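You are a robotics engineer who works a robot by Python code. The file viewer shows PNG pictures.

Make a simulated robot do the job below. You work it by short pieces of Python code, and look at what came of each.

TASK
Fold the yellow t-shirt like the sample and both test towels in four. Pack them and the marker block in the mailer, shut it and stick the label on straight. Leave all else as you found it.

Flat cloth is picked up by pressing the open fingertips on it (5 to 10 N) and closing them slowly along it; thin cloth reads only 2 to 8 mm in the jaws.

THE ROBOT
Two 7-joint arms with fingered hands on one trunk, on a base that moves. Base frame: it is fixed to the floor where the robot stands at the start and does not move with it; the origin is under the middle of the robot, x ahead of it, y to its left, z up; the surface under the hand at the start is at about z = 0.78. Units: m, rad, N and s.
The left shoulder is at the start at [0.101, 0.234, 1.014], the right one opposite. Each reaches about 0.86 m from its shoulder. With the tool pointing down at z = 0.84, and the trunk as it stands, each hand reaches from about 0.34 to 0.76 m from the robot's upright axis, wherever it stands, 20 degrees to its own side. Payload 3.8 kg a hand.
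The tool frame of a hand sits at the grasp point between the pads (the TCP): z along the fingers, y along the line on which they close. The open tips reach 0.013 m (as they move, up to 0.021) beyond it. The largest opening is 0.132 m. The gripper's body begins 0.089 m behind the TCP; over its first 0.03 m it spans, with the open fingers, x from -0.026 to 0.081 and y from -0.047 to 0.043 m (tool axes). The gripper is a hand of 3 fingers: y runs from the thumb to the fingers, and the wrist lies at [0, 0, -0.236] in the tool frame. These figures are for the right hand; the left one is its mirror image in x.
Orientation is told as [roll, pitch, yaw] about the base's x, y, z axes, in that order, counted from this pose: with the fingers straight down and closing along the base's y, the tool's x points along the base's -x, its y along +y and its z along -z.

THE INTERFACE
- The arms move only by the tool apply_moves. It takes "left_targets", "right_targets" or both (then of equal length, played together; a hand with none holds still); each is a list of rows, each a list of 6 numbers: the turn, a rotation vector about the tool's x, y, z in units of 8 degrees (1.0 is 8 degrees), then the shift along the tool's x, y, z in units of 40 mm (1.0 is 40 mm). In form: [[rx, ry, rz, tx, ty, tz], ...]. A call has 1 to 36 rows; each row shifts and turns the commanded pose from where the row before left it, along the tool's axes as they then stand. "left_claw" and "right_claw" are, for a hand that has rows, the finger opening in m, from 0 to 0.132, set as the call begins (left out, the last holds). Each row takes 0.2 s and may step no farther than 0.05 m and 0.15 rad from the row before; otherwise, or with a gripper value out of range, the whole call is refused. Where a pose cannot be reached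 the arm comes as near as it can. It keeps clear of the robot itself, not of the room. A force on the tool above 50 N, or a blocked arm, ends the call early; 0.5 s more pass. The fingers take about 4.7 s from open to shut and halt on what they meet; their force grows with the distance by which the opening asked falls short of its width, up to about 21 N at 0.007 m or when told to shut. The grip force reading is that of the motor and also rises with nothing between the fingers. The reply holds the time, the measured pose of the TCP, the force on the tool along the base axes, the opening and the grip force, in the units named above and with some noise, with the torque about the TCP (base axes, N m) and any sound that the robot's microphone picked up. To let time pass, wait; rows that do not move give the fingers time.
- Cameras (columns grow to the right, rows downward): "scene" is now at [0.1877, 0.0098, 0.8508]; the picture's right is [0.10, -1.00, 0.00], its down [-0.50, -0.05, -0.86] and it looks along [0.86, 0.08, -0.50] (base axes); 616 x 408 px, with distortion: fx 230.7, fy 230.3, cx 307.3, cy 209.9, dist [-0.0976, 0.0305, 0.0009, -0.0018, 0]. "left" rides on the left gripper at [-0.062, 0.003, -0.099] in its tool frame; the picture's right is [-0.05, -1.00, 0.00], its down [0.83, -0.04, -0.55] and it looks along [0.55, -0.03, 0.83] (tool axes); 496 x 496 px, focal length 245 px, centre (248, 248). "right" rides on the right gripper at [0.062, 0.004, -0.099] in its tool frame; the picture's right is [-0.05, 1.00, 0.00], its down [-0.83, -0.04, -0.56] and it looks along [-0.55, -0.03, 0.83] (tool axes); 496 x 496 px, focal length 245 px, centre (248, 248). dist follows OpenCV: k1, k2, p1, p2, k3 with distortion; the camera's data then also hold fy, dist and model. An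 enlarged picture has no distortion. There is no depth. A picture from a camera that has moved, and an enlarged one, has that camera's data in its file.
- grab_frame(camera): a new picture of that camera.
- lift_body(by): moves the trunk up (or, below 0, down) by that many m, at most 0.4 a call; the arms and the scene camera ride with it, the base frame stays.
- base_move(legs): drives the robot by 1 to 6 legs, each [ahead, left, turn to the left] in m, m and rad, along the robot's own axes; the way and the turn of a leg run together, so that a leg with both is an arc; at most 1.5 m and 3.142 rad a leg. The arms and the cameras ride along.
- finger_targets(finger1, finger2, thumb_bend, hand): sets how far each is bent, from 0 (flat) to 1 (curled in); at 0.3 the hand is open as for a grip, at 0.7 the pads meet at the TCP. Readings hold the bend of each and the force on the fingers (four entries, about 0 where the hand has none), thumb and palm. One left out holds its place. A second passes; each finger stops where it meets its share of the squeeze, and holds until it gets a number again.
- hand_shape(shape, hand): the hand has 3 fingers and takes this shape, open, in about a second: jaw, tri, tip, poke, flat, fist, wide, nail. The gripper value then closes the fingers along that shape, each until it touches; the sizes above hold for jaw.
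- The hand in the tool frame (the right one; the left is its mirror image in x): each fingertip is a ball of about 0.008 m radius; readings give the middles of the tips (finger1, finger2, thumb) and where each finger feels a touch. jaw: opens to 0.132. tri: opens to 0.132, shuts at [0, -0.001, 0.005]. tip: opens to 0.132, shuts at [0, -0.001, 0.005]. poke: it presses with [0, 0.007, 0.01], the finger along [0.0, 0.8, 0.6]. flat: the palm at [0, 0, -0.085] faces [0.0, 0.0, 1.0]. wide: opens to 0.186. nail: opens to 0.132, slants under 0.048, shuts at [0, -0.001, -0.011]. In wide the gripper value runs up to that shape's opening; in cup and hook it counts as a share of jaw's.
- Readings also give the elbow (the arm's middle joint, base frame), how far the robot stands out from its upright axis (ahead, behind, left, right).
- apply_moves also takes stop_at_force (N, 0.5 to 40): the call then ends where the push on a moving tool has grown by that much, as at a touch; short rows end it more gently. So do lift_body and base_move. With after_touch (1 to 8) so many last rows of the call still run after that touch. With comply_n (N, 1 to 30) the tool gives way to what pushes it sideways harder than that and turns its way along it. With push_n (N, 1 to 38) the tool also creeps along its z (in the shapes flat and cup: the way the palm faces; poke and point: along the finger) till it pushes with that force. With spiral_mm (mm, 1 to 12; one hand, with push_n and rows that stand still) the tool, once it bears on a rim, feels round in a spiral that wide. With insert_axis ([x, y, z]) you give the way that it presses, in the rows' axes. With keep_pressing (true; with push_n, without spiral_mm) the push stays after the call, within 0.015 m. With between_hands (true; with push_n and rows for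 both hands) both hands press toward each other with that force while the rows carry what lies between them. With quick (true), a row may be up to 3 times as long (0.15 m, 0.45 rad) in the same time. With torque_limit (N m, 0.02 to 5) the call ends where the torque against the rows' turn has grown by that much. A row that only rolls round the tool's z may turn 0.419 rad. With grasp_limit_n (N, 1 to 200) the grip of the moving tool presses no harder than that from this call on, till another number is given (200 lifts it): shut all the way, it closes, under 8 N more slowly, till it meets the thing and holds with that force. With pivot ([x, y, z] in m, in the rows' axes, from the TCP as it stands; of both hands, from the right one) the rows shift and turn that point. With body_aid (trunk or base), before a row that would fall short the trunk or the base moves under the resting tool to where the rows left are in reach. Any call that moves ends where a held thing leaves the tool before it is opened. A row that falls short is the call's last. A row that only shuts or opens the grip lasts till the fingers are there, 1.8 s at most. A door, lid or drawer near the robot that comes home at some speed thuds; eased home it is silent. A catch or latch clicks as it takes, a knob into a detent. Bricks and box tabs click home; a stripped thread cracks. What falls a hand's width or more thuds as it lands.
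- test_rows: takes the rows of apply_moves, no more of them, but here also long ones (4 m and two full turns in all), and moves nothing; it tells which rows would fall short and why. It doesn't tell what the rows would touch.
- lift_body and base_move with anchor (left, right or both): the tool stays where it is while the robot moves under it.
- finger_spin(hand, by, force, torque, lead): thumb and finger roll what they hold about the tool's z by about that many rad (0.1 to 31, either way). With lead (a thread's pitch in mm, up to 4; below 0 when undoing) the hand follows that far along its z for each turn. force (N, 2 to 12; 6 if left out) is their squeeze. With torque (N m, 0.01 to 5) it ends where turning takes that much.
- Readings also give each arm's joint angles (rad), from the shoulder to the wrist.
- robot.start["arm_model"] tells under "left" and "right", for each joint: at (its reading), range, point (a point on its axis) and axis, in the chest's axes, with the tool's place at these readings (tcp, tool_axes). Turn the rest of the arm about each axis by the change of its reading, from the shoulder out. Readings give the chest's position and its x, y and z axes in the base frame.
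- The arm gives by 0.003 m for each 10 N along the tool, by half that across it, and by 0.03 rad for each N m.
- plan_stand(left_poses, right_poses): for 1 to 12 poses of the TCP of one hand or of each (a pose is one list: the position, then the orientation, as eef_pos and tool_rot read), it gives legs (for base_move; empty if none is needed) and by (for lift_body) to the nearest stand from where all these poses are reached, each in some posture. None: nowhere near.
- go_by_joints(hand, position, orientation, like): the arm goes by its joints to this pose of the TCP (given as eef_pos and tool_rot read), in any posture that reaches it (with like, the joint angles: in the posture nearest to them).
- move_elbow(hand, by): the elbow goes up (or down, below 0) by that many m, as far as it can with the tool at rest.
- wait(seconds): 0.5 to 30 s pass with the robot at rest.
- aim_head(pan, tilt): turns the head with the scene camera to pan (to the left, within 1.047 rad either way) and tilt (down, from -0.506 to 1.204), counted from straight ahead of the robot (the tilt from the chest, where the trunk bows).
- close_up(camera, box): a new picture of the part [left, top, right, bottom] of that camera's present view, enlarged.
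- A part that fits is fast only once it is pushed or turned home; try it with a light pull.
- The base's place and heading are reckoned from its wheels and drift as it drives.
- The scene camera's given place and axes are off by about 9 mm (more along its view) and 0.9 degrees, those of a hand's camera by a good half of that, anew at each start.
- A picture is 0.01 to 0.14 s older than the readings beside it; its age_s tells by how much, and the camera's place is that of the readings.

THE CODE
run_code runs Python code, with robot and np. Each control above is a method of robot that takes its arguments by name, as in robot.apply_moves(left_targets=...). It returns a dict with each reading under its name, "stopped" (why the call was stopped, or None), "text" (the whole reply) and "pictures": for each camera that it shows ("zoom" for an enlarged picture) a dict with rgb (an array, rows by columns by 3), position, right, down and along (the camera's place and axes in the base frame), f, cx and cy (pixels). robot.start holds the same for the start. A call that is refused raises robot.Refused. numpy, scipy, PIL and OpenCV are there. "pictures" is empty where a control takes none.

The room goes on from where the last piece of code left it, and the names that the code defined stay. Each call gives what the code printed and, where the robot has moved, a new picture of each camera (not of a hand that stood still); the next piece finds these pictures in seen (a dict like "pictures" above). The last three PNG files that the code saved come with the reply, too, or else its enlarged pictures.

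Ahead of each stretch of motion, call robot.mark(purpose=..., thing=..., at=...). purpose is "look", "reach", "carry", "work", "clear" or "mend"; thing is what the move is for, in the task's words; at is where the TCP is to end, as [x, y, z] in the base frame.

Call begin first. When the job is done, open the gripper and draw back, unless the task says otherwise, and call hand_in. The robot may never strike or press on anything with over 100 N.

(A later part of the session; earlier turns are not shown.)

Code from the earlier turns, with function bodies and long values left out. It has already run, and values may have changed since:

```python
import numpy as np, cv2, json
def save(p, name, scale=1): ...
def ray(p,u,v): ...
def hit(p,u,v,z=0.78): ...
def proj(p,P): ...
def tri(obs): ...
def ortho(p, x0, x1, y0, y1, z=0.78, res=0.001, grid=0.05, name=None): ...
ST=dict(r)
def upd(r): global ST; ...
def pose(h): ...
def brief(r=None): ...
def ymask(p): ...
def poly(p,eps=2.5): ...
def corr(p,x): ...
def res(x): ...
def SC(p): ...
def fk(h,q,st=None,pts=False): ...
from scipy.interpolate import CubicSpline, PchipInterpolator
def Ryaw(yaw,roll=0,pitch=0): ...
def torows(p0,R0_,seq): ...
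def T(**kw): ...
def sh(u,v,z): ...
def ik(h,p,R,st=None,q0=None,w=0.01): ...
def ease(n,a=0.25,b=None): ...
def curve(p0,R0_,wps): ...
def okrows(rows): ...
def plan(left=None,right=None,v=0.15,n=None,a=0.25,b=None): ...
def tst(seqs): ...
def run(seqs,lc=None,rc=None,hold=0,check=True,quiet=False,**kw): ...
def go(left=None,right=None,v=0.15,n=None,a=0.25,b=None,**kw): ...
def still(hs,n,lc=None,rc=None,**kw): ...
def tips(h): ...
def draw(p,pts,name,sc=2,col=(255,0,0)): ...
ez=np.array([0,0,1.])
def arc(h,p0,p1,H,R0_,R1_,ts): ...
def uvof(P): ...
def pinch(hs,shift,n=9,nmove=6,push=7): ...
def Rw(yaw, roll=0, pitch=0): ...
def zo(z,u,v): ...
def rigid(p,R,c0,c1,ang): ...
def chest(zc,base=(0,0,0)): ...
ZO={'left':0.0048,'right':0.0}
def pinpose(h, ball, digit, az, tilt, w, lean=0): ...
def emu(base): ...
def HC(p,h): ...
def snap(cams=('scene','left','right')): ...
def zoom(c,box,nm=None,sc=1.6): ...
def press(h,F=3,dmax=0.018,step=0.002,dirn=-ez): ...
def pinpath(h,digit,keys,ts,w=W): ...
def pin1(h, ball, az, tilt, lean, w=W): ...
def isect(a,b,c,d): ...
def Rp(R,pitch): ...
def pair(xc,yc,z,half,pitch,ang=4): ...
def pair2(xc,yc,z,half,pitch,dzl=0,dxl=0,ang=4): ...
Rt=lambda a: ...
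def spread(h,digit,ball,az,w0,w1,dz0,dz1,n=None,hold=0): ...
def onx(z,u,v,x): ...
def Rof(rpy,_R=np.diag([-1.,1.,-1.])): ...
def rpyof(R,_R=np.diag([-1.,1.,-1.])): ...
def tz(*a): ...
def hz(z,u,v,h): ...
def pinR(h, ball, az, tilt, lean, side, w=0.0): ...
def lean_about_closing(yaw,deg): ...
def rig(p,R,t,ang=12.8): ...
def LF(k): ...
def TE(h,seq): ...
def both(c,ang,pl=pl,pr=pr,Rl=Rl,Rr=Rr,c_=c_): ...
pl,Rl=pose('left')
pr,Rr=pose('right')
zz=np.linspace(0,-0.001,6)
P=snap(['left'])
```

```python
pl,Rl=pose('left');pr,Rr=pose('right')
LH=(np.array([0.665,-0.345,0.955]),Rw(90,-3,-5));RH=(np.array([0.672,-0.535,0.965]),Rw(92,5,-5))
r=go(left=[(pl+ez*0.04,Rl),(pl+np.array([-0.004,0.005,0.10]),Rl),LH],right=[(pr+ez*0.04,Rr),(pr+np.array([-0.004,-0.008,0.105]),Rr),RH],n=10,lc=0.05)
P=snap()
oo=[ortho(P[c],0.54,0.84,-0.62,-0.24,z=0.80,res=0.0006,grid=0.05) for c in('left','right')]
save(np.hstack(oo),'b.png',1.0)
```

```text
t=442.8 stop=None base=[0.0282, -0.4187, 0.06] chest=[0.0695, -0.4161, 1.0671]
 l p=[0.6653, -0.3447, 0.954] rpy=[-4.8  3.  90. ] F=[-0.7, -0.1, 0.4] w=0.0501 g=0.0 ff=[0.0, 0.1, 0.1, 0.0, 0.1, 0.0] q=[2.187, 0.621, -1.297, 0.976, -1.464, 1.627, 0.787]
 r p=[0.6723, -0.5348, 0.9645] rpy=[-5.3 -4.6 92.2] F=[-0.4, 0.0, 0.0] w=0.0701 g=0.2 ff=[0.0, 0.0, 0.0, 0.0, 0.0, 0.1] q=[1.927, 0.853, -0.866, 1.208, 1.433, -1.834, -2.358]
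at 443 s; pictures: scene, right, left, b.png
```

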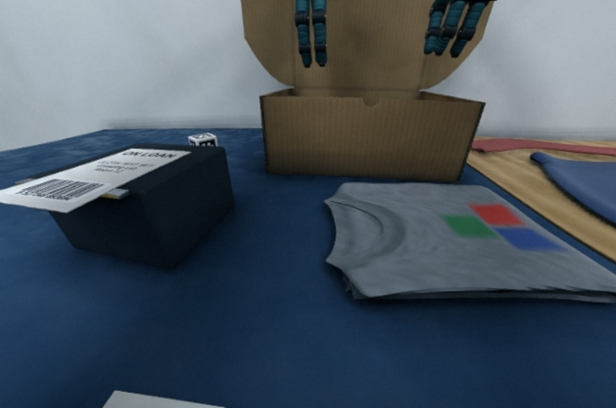

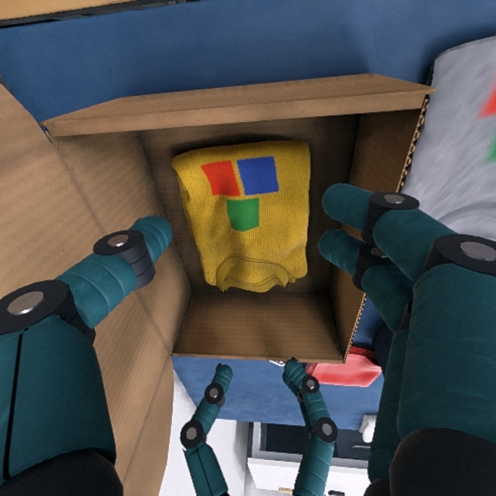

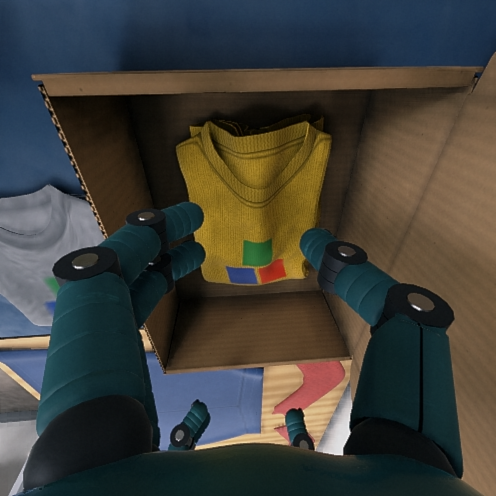

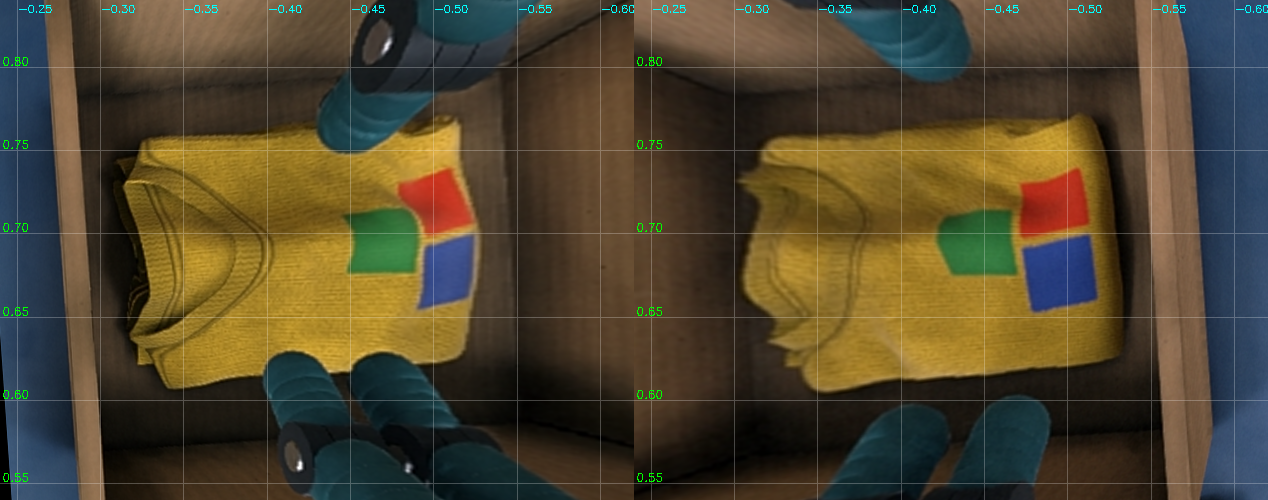

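```python
Rt_=Ryaw(2.0)
G1=(np.array([0.288,0.260,0.855]),Rt_)
sq=plan(left=[(np.array([0.54,-0.10,0.945]),None),(np.array([0.37,0.17,0.90]),None),G1],n=20)
print(tst(sq)); print(T(left=[sq['left'][i] for i in range(1,20,2)]+[(G1[0]-ez*0.048,Rt_)]).split('\n')[0])
robot.mark(purpose='reach',thing='grey test towel',at=[0.288,0.26,0.81])
r=run(sq,lc=0.05)
P=snap(['left'])
ortho(P['left'],0.17,0.40,0.14,0.39,z=0.80,res=0.0004,grid=0.05,name='a.png');
```

```text
['every row is in reach']
every row is in reach
t=449.5 stop=None base=[0.0282, -0.4187, 0.06] chest=[0.0694, -0.4161, 1.0674]
 l p=[0.2908, 0.2621, 0.8535] rpy=[-0.2  0.   1.7] F=[-0.3, -0.4, 1.0] w=0.0501 g=0.1 ff=[0.0, 0.0, 0.0, 0.0, 0.0, 0.1] q=[1.723, 2.234, -1.696, 1.571, -1.176, 1.243, -1.96]
 r p=[0.6722, -0.5348, 0.9649] rpy=[-5.2 -4.6 92.2] F=[-0.4, 0.2, 0.0] w=0.0701 g=0.1 ff=[0.0, 0.0, 0.1, 0.0, 0.1, 0.1] q=[1.927, 0.852, -0.867, 1.206, 1.433, -1.834, -2.358]
at 450 s; pictures: scene, left, a.png
```

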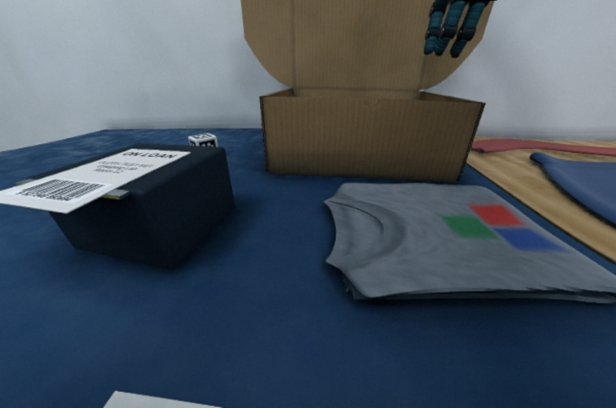

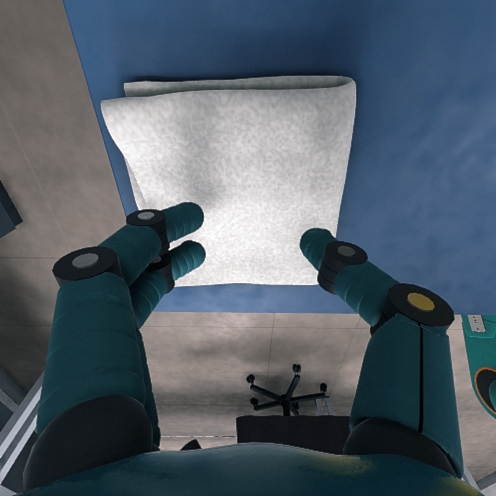

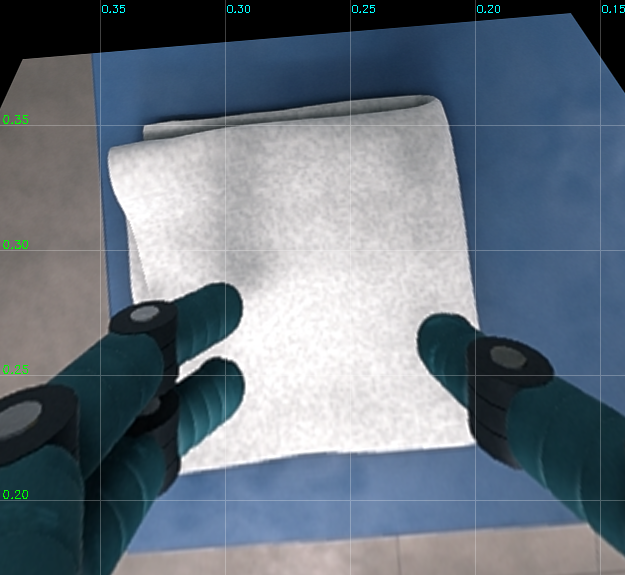

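```python
Rt_=Ryaw(5.0);pg=np.array([0.286,0.272,0.815])
r=go(left=[(pg+ez*0.015,Rt_),(pg,Rt_)],n=6,lc=0.056)
r=still(['left'],5,push_n=8)
r=run({'left':[pose('left')]*11},lc=0,push_n=8,check=False)
print(ST['left_fingertips'])
zl=zoom('left',[60,20,440,400],'a.png',1.8)
```

```text
t=451.2 stop=None base=[0.0282, -0.4187, 0.06] chest=[0.0696, -0.4161, 1.0664]
 l p=[0.2867, 0.2724, 0.8152] rpy=[0.2 0.1 5. ] F=[-0.1, -0.1, 1.0] w=0.0553 g=0.1 ff=[0.0, 0.0, 0.0, 0.0, 0.0, 0.0] q=[1.726, 2.192, -1.815, 1.541, -1.161, 1.127, -1.937]
 r p=[0.6721, -0.5347, 0.965] rpy=[-5.2 -4.6 92.2] F=[-0.4, 0.0, -0.1] w=0.0701 g=0.2 ff=[0.0, 0.0, 0.0, 0.0, 0.0, 0.0] q=[1.93, 0.852, -0.866, 1.206, 1.433, -1.838, -2.358]
t=452.7 stop=None base=[0.0282, -0.4187, 0.06] chest=[0.0695, -0.4163, 1.0665]
 l p=[0.2867, 0.272, 0.8091] rpy=[0.3 0.  5. ] F=[-0.5, -0.6, 3.5] w=0.0557 g=0.0 ff=[0.1, 0.0, 0.0, 0.0, 0.1, 0.0] q=[1.719, 2.183, -1.827, 1.541, -1.155, 1.107, -1.939]
 r p=[0.6721, -0.535, 0.9648] rpy=[-5.2 -4.6 92.2] F=[-0.4, 0.0, -0.1] w=0.0701 g=0.1 ff=[0.1, 0.1, 0.0, 0.0, 0.0, 0.0] q=[1.93, 0.852, -0.866, 1.206, 1.433, -1.836, -2.358]
t=457.2 stop=None base=[0.0282, -0.4187, 0.06] chest=[0.0693, -0.4167, 1.0665]
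 l p=[0.2865, 0.2722, 0.8058] rpy=[0.3 0.  5.1] F=[-0.9, 0.0, 8.4] w=0.0143 g=21.3 ff=[0.0, 0.1, 0.0, 0.0, 0.0, 0.0] q=[1.714, 2.178, -1.834, 1.539, -1.152, 1.093, -1.941]
 r p=[0.6719, -0.5353, 0.9649] rpy=[-5.2 -4.6 92.2] F=[-0.4, 0.2, -0.1] w=0.0701 g=0.1 ff=[0.0, 0.1, 0.0, 0.0, 0.0, 0.1] q=[1.93, 0.852, -0.866, 1.206, 1.433, -1.836, -2.358]
[[-0.0125, 0.014, 0.0043], [0.0116, 0.0125, 0.0053], [0.0, -0.0161, 0.0036]]
at 457 s; pictures: scene, left, a.png
```

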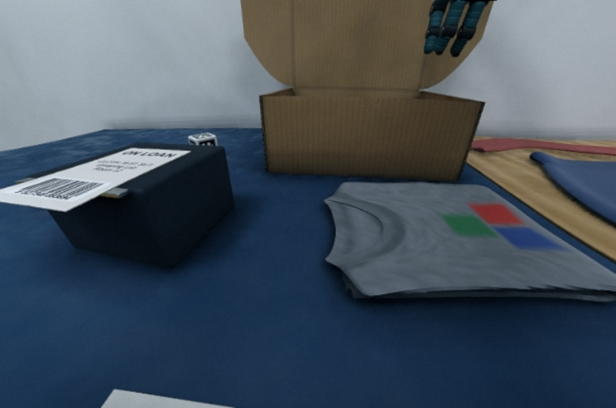

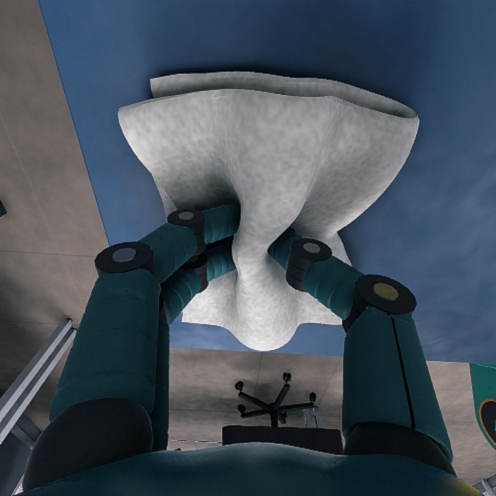

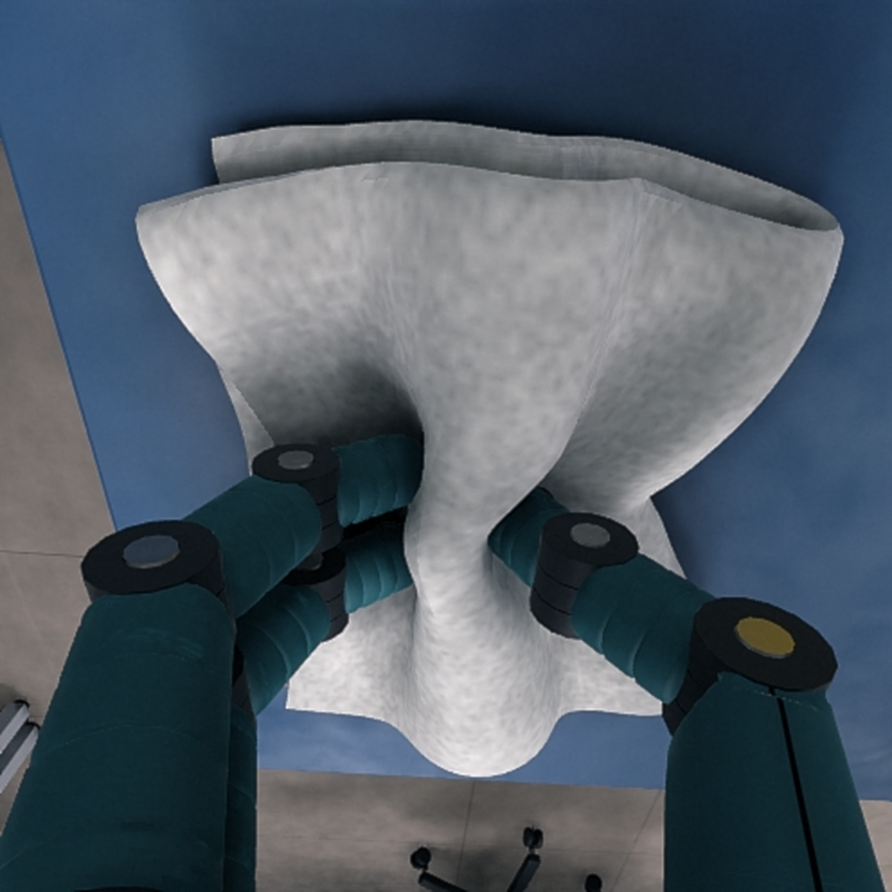

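```python
pl,Rl=pose('left')
robot.mark(purpose='carry',thing='grey test towel',at=[0.686,-0.392,0.835])
r=go(left=[(pl+ez*0.03,Rl),(np.array([0.31,0.235,0.885]),Rl),(np.array([0.37,0.15,0.925]),Rl)],n=11)
zl=zoom('left',[60,20,440,400],'a.png',1.8)
```

```text
t=459.8 stop=None base=[0.0282, -0.4187, 0.06] chest=[0.0695, -0.416, 1.0662]
 l p=[0.3698, 0.1496, 0.9231] rpy=[-0.1  0.   5.1] F=[-0.1, -0.5, 0.3] w=0.0141 g=21.1 ff=[0.1, 0.0, 0.1, 0.0, 0.0, 0.0] q=[1.761, 2.143, -1.353, 1.794, -1.241, 1.489, -1.466]
 r p=[0.6722, -0.5348, 0.965] rpy=[-5.2 -4.6 92.2] F=[-0.3, 0.0, 0.0] w=0.0701 g=0.0 ff=[0.0, 0.0, 0.0, 0.0, 0.0, 0.0] q=[1.932, 0.853, -0.866, 1.206, 1.433, -1.838, -2.358]
at 460 s; pictures: scene, left, a.png
```

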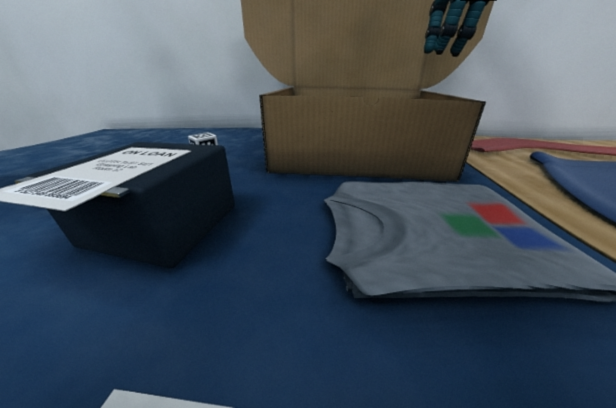

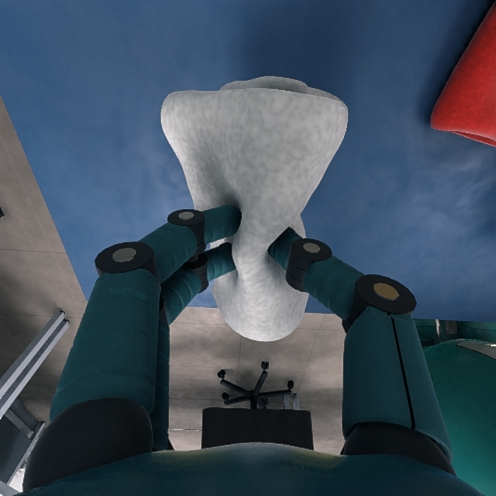

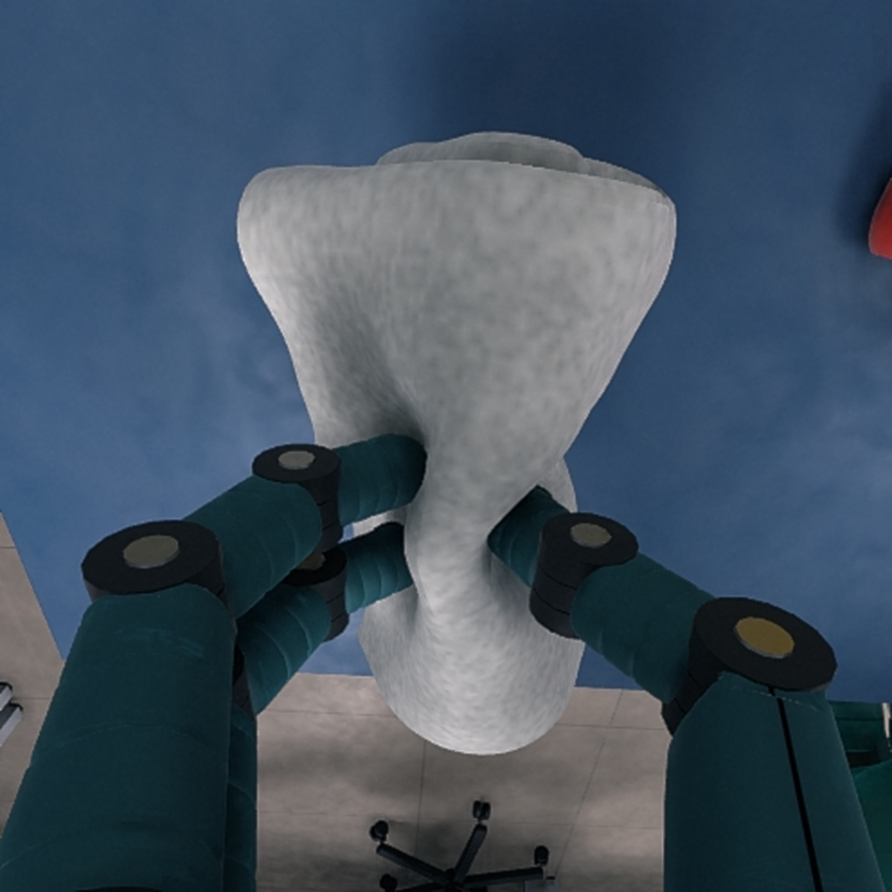

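```python
pl,Rl=pose('left');pr,Rr=pose('right')
Rp_=Ryaw(4.0)
sq=plan(left=[(np.array([0.50,-0.06,0.965]),None),(np.array([0.63,-0.30,0.975]),None),(np.array([0.682,-0.390,0.965]),Rp_)],right=[(pr+np.array([0,-0.03,0]),Rr)],n=22)
print(tst(sq)); print(T(left=[sq['left'][i] for i in range(1,22,2)]+[(np.array([0.686,-0.392,0.83]),Rp_)],right=[sq['right'][i] for i in range(1,22,2)]+[sq['right'][-1]]).split('\n')[0])
r=run(sq)
zs_=zoom('scene',[270,10,420,110],'a.png',1.8)
```

```text
['left hand would fall short: row 22 (row 22: the arm is stretched; short by 0.006 m and 0.0 rad; no clear posture reaches the last pose from here; it does with the base 0.1 m ahead and 0.0 to the left; it does with the tool turned by [0.017, -0.262, 0.0] rad about the base axes; with body_aid the robot looks for a place from which the rows are in reach)']
left hand would fall short: row 11 (row 11: the arm is stretched; short by 0.007 m and 0.0 rad; another posture of the arm reaches the last pose; with body_aid the robot looks for a place from which the rows are in reach)
NOT RUN ['left hand would fall short: row 22 (row 22: the arm is stretched; short by 0.006 m and 0.0 rad; no clear posture reaches the last pose from here; it does with the base 0.1 m ahead and 0.0 to the left; it does with the tool turned by [0.017, -0.262, 0.0] rad about the base axes; with body_aid the robot looks for a place from which the rows are in reach)']
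Traceback (most recent call last):
  File "code183", line 5, in <module>
    r=run(sq)
  File "code12", line 39, in run
    if any('short' in l for l in t): print('NOT RUN',t);raise RuntimeError('unreachable')
                                                        ^^^^^^^^^^^^^^^^^^^^^^^^^^^^^^^^^
RuntimeError: unreachable
at 461 s; pictures: scene
```

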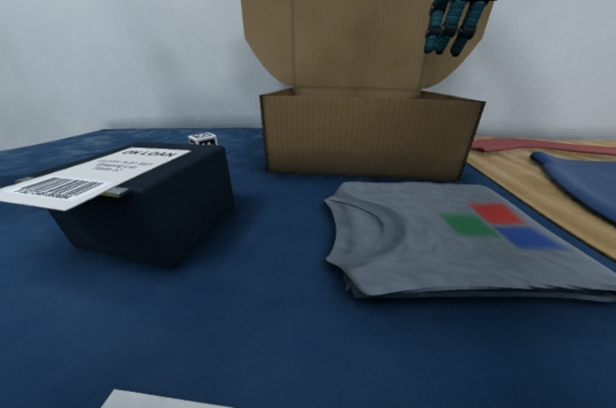

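```python
Rp_=Rw(4.0,0,-5)
sq=plan(left=[(np.array([0.50,-0.06,0.965]),None),(np.array([0.63,-0.30,0.972]),None),(np.array([0.682,-0.390,0.958]),Rp_)],right=[(pr+np.array([0,-0.03,0]),Rr)],n=22)
print(tst(sq)); print(T(left=[sq['left'][i] for i in range(1,22,2)]+[(np.array([0.686,-0.392,0.83]),Rw(4,0,-3))],right=[sq['right'][i] for i in range(1,22,2)]+[sq['right'][-1]]).split('\n')[0])
r=run(sq)
zs_=zoom('scene',[270,10,420,110],'a.png',1.8)
```

```text
['every row is in reach']
every row is in reach
t=465.5 stop=None base=[0.0282, -0.4187, 0.06] chest=[0.0699, -0.416, 1.0653]
 l p=[0.68, -0.3907, 0.956] rpy=[-0.2 -4.9  3.7] F=[-0.5, -0.5, 0.1] w=0.0141 g=21.5 ff=[0.0, 0.0, 0.0, 0.1, 0.1, 0.0] q=[2.257, 0.384, -1.319, 0.641, -1.504, 1.665, -0.815]
 r p=[0.6722, -0.5651, 0.9639] rpy=[-5.2 -4.6 92.2] F=[-0.3, 0.3, 0.2] w=0.0701 g=0.1 ff=[0.1, 0.0, 0.0, 0.0, 0.1, 0.0] q=[1.934, 0.939, -0.918, 1.236, 1.494, -1.806, -2.393]
at 466 s; pictures: scene, right, left, a.png
```

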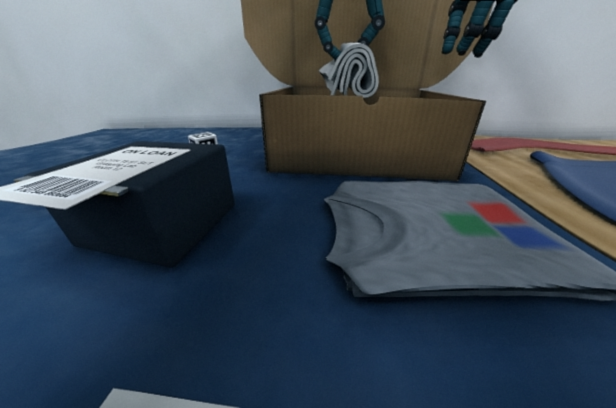

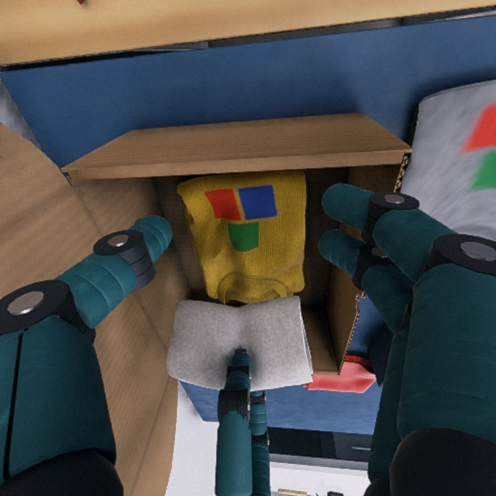

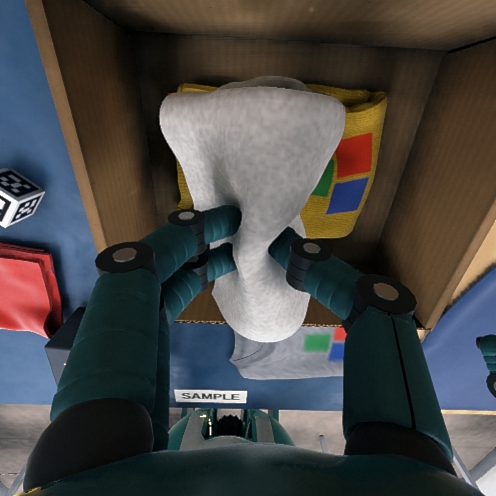

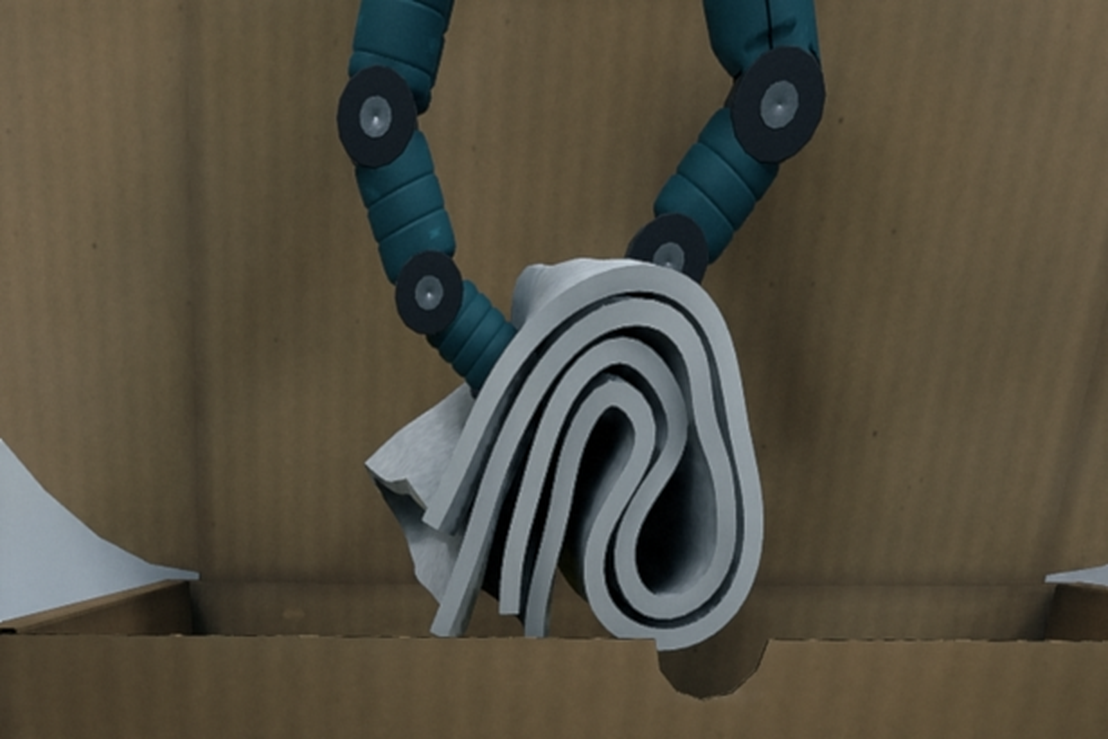

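```python
Rq=Rw(4,-52,-3)
path=[(np.array([0.684,-0.405,0.955]),Rq),(np.array([0.686,-0.395,0.885]),Rq),(np.array([0.687,-0.42,0.86]),Rq),(np.array([0.688,-0.44,0.842]),Rw(4,-48,-3))]
print(T(left=path))
r=go(left=[path[0]],n=8)
zs_=zoom('scene',[270,10,420,110],'a.png',1.8)
```

```text
every row is in reach
left fingertips at the last pose, as now bent (base frame): [[0.7, -0.434, 0.83], [0.676, -0.436, 0.83], [0.689, -0.454, 0.852]]
t=468.1 stop=None base=[0.0282, -0.4187, 0.06] chest=[0.07, -0.4161, 1.0653]
 l p=[0.6843, -0.405, 0.9551] rpy=[-52.    0.3   2.7] F=[-0.5, -0.8, -0.1] w=0.0141 g=20.6 ff=[0.0, 0.1, 0.1, 0.0, 0.0, 0.1] q=[1.834, 0.695, -0.878, 0.967, -1.117, 1.272, -1.0]
 r p=[0.6722, -0.5651, 0.9638] rpy=[-5.2 -4.6 92.2] F=[-0.2, 0.2, 0.1] w=0.0701 g=0.0 ff=[0.1, 0.0, 0.0, 0.0, 0.1, 0.0] q=[1.934, 0.939, -0.918, 1.236, 1.494, -1.805, -2.393]
at 468 s; pictures: scene, left, a.png
```

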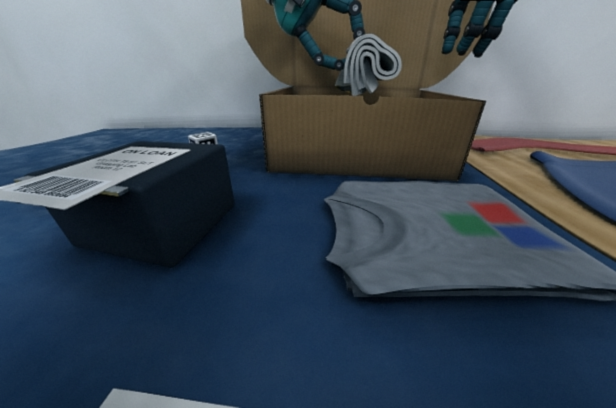

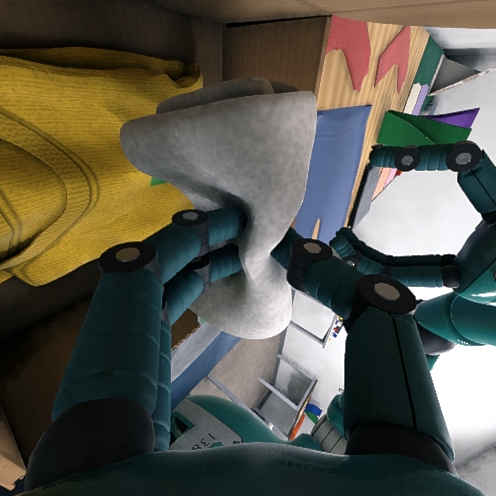

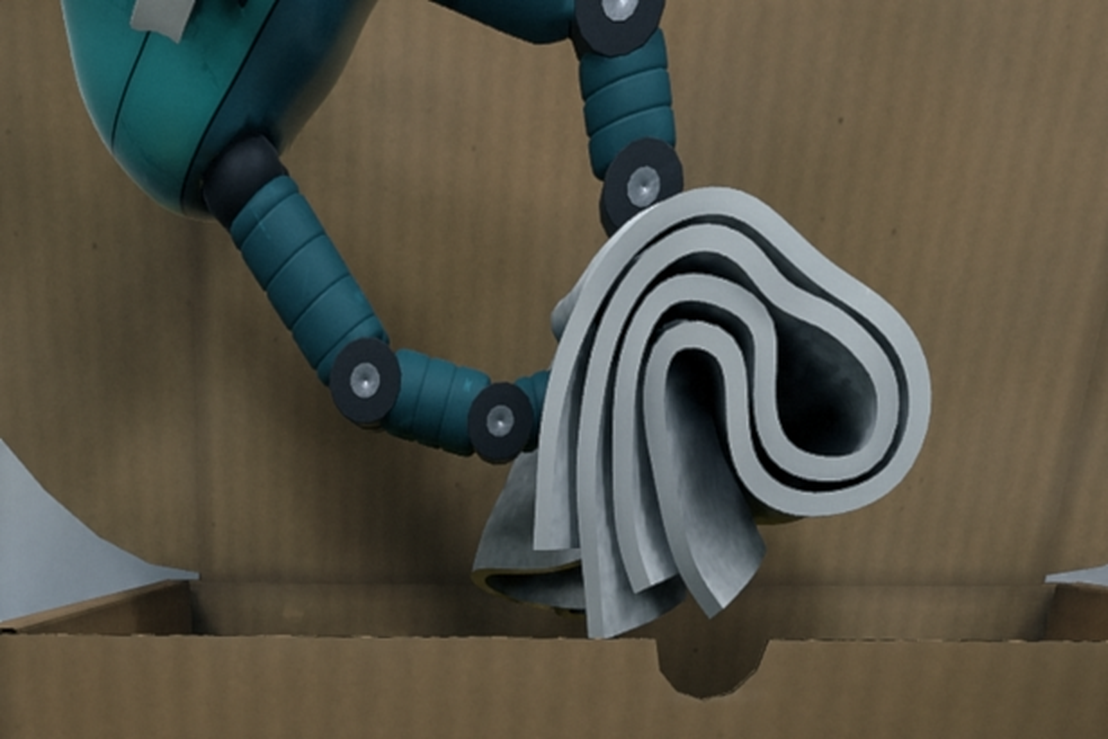

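```python
K_=np.array([(0.684,-0.405,0.955,-52),(0.685,-0.380,0.915,-36),(0.686,-0.372,0.878,-27),(0.687,-0.392,0.866,-32),(0.688,-0.416,0.859,-42),(0.689,-0.440,0.849,-52)])
f=PchipInterpolator(np.linspace(0,1,len(K_)),K_)
kk=f(ease(18,0.15,0.15))
sq={'left':[(k[:3],Rw(4,k[3],-3)) for k in kk]}
print(tst(sq))
r=run({'left':sq['left'][:7]},quiet=True)
r=run({'left':sq['left'][7:]},stop_at_force=5)
zr=zoom('right',[150,150,360,360],'a.png',1.8)
P=snap(['left']);save(P['left'],'b.png',1.6)
```

```text
['every row is in reach']
t=474.3 stop=None base=[0.0282, -0.4187, 0.06] chest=[0.0698, -0.416, 1.0653]
 l p=[0.6893, -0.44, 0.8488] rpy=[-51.8   0.1   2.5] F=[-0.7, 0.4, 1.0] w=0.0133 g=21.0 ff=[0.0, 0.0, 0.0, 0.1, 0.1, 0.0] q=[1.721, 0.546, -0.909, 0.85, -1.169, 1.157, -1.143]
 r p=[0.6721, -0.565, 0.9639] rpy=[-5.2 -4.6 92.2] F=[-0.3, 0.2, 0.3] w=0.0701 g=0.1 ff=[0.1, 0.0, 0.0, 0.1, 0.0, 0.0] q=[1.934, 0.939, -0.918, 1.236, 1.494, -1.806, -2.393]
at 474 s; pictures: scene, left, a.png, b.png
```

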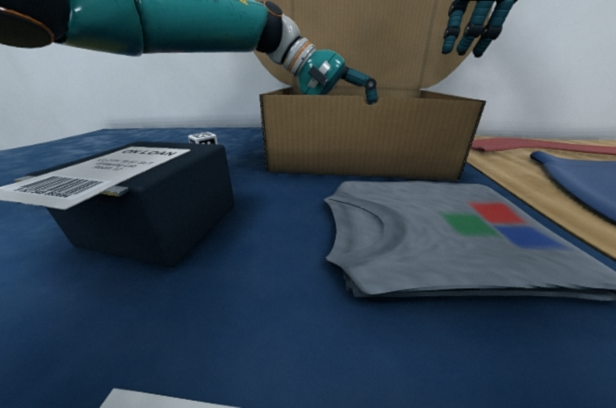

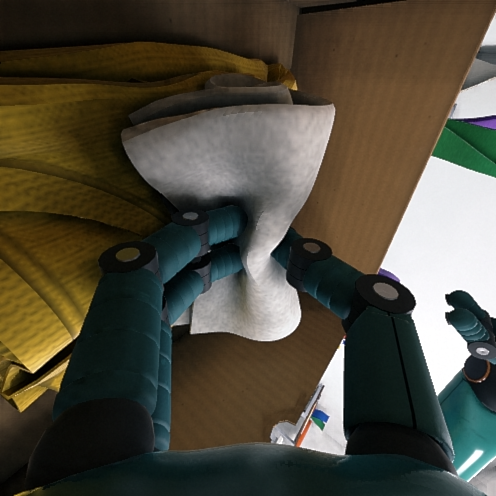

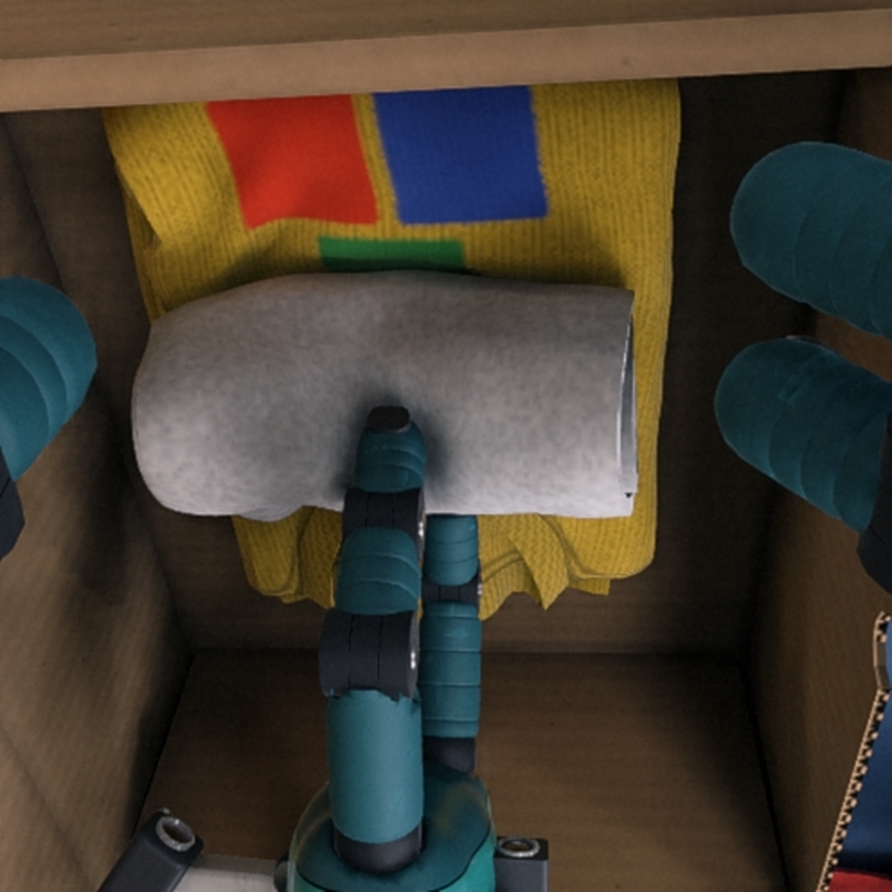

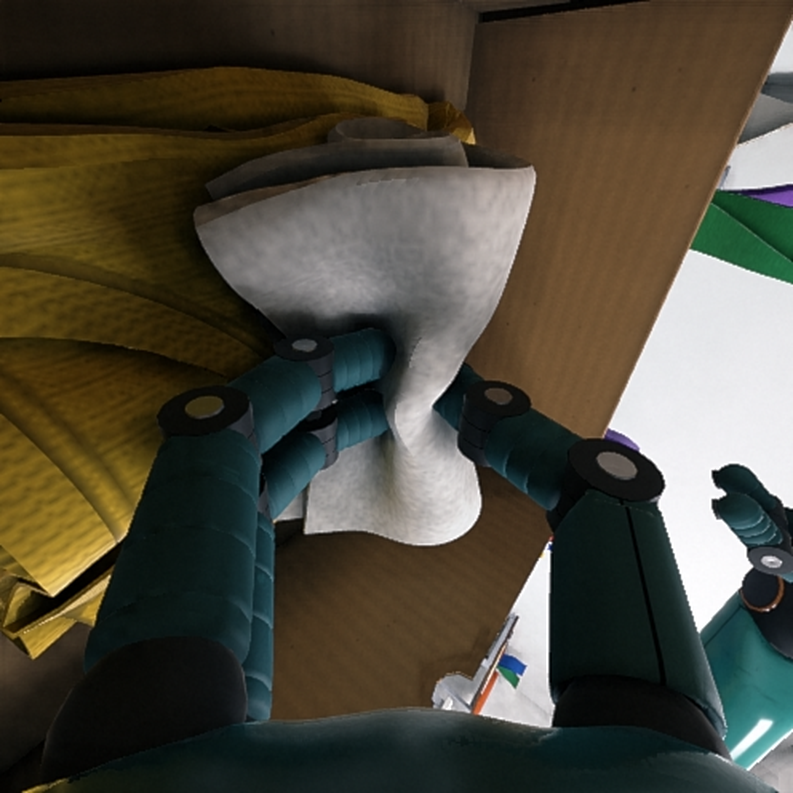

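```python
pl,Rl=pose('left')
robot.mark(purpose='clear',thing='grey test towel',at=list(map(float,pl-Rl[:,1]*0.028)))
ss=[0,0]+list(np.linspace(0.0028,0.028,10))+[0.028]
r=run({'left':[(pl-Rl[:,1]*s,Rl) for s in ss]},lc=0.08)
zr=zoom('right',[150,120,360,330],'a.png',1.8)
P=snap(['left']);save(P['left'],'b.png',1.6);print(tips('left'))
```

```text
t=478.4 stop=None base=[0.0282, -0.4187, 0.06] chest=[0.0699, -0.416, 1.0653]
 l p=[0.6899, -0.4573, 0.8714] rpy=[-51.9   0.1   2.5] F=[-0.3, 0.4, 0.4] w=0.0806 g=0.1 ff=[0.0, 0.0, 0.0, 0.0, 0.0, 0.1] q=[1.766, 0.527, -0.913, 0.845, -1.175, 1.161, -1.098]
 r p=[0.6719, -0.5649, 0.9643] rpy=[-5.2 -4.6 92.2] F=[-0.2, 0.2, 0.1] w=0.0701 g=0.1 ff=[0.0, 0.0, 0.1, 0.0, 0.0, 0.0] q=[1.936, 0.939, -0.916, 1.237, 1.494, -1.806, -2.391]
[[ 0.701  -0.4316  0.8292]
 [ 0.6762 -0.4314  0.8305]
 [ 0.6911 -0.4911  0.908 ]]
at 479 s; pictures: scene, left, a.png, b.png
```

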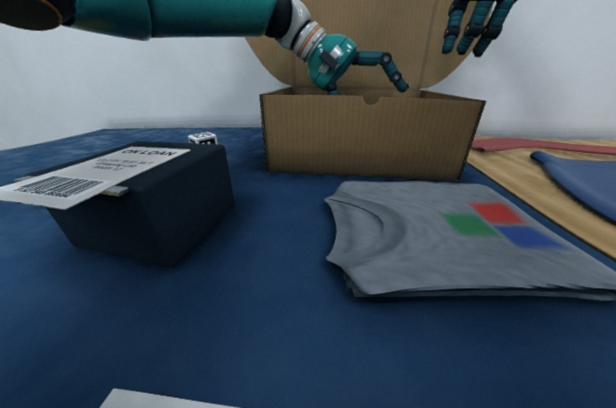

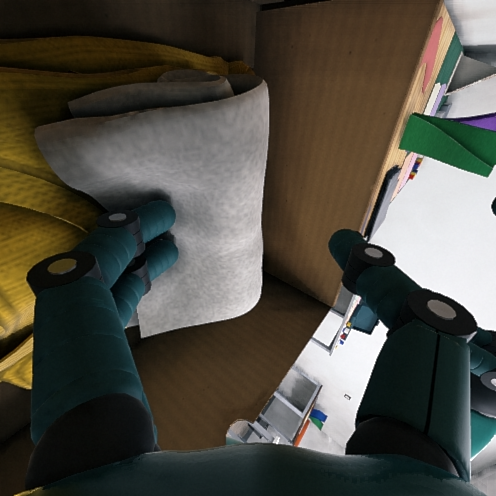

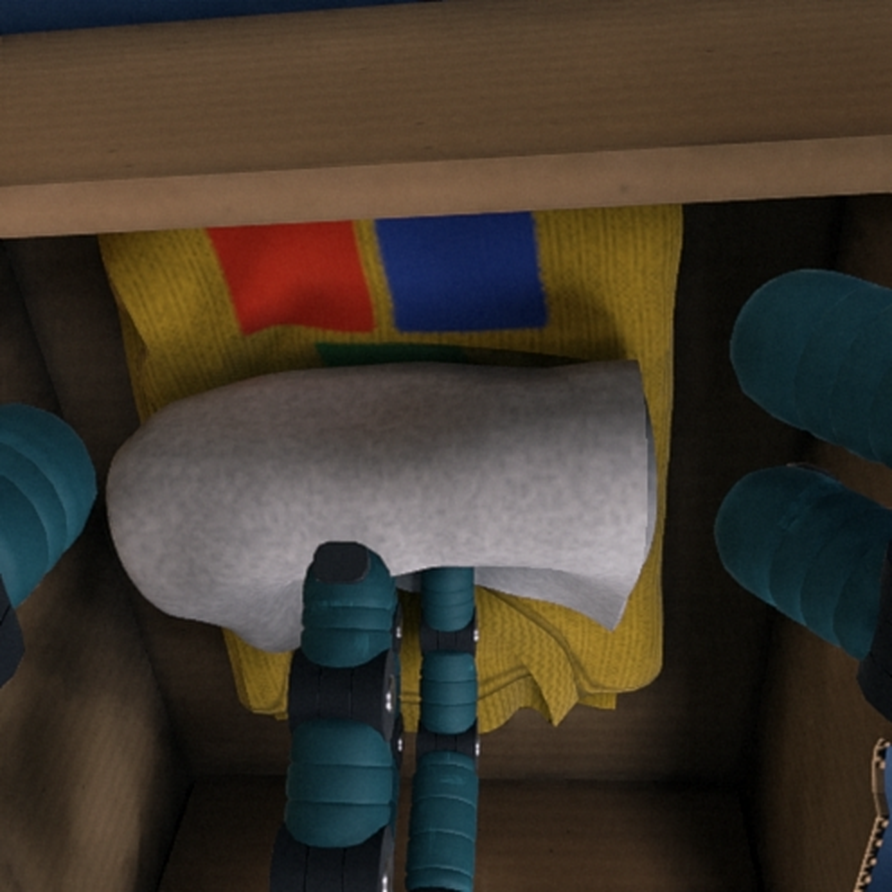

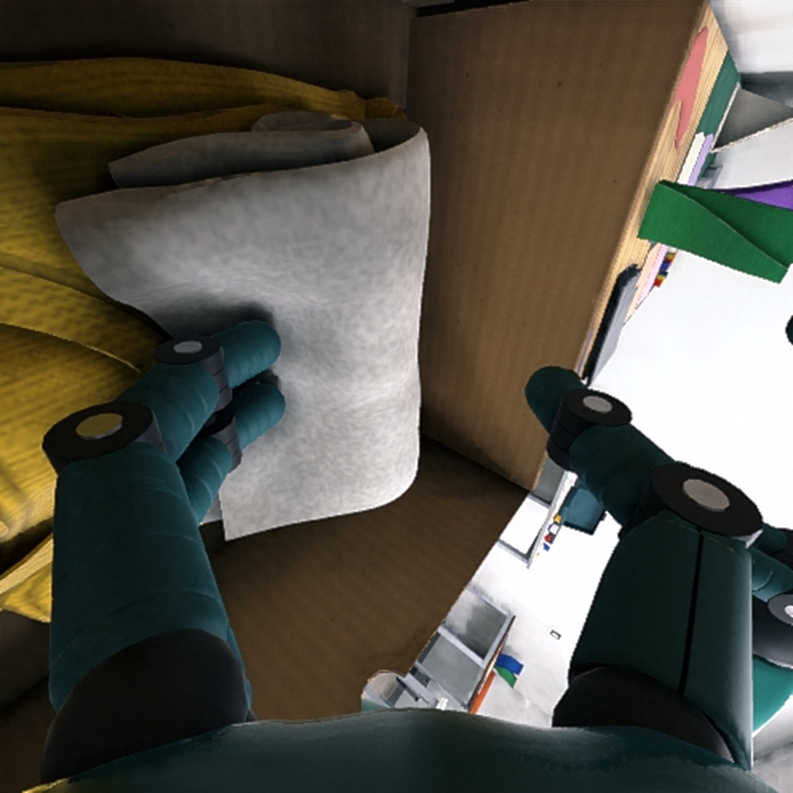

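```python
b_=tips('left')[:2].mean(0)-ez*ZO['left'];print(b_)
ww=0.08
K_=np.array([(b_[0],b_[1],b_[2],52),(b_[0],b_[1]+0.001,b_[2]-0.004,46),(b_[0],b_[1]+0.010,b_[2]-0.006,42),(b_[0]-0.001,b_[1]+0.022,b_[2]-0.007,40)])
f=PchipInterpolator(np.linspace(0,1,len(K_)),K_)
sq={'left':[pinpose('left',k[:3],'fingers',-86,k[3],ww,0) for k in f(np.linspace(0,1,9)[1:])]}
print(pinpose('left',b_,'fingers',-86,52,ww)[0]-pose('left')[0])
robot.mark(purpose='work',thing='grey test towel',at=list(map(float,sq['left'][-1][0])))
r=run(sq,hold=2)
zr=zoom('right',[150,120,360,330],'a.png',1.8)
P=snap(['left']);save(P['left'],'b.png',1.6);print(tips('left'))
```

```text
[ 0.6886 -0.4315  0.8251]
[ 0.0005 -0.0001 -0.0006]
t=480.8 stop=None base=[0.0282, -0.4187, 0.06] chest=[0.0698, -0.4161, 1.0653]
 l p=[0.6899, -0.443, 0.8577] rpy=[-40.3   0.3   4. ] F=[-0.4, -0.7, 0.7] w=0.0797 g=0.0 ff=[0.0, 0.0, 0.0, 0.0, 0.0, 0.1] q=[1.843, 0.529, -1.025, 0.845, -1.272, 1.21, -0.97]
 r p=[0.6718, -0.565, 0.9642] rpy=[-5.2 -4.6 92.2] F=[-0.3, 0.2, 0.2] w=0.0701 g=0.1 ff=[0.0, 0.1, 0.1, 0.1, 0.0, 0.0] q=[1.934, 0.939, -0.916, 1.237, 1.494, -1.806, -2.391]
[[ 0.6987 -0.408   0.8224]
 [ 0.6753 -0.4113  0.8246]
 [ 0.6924 -0.4831  0.8861]]
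at 481 s; pictures: scene, left, a.png, b.png
```

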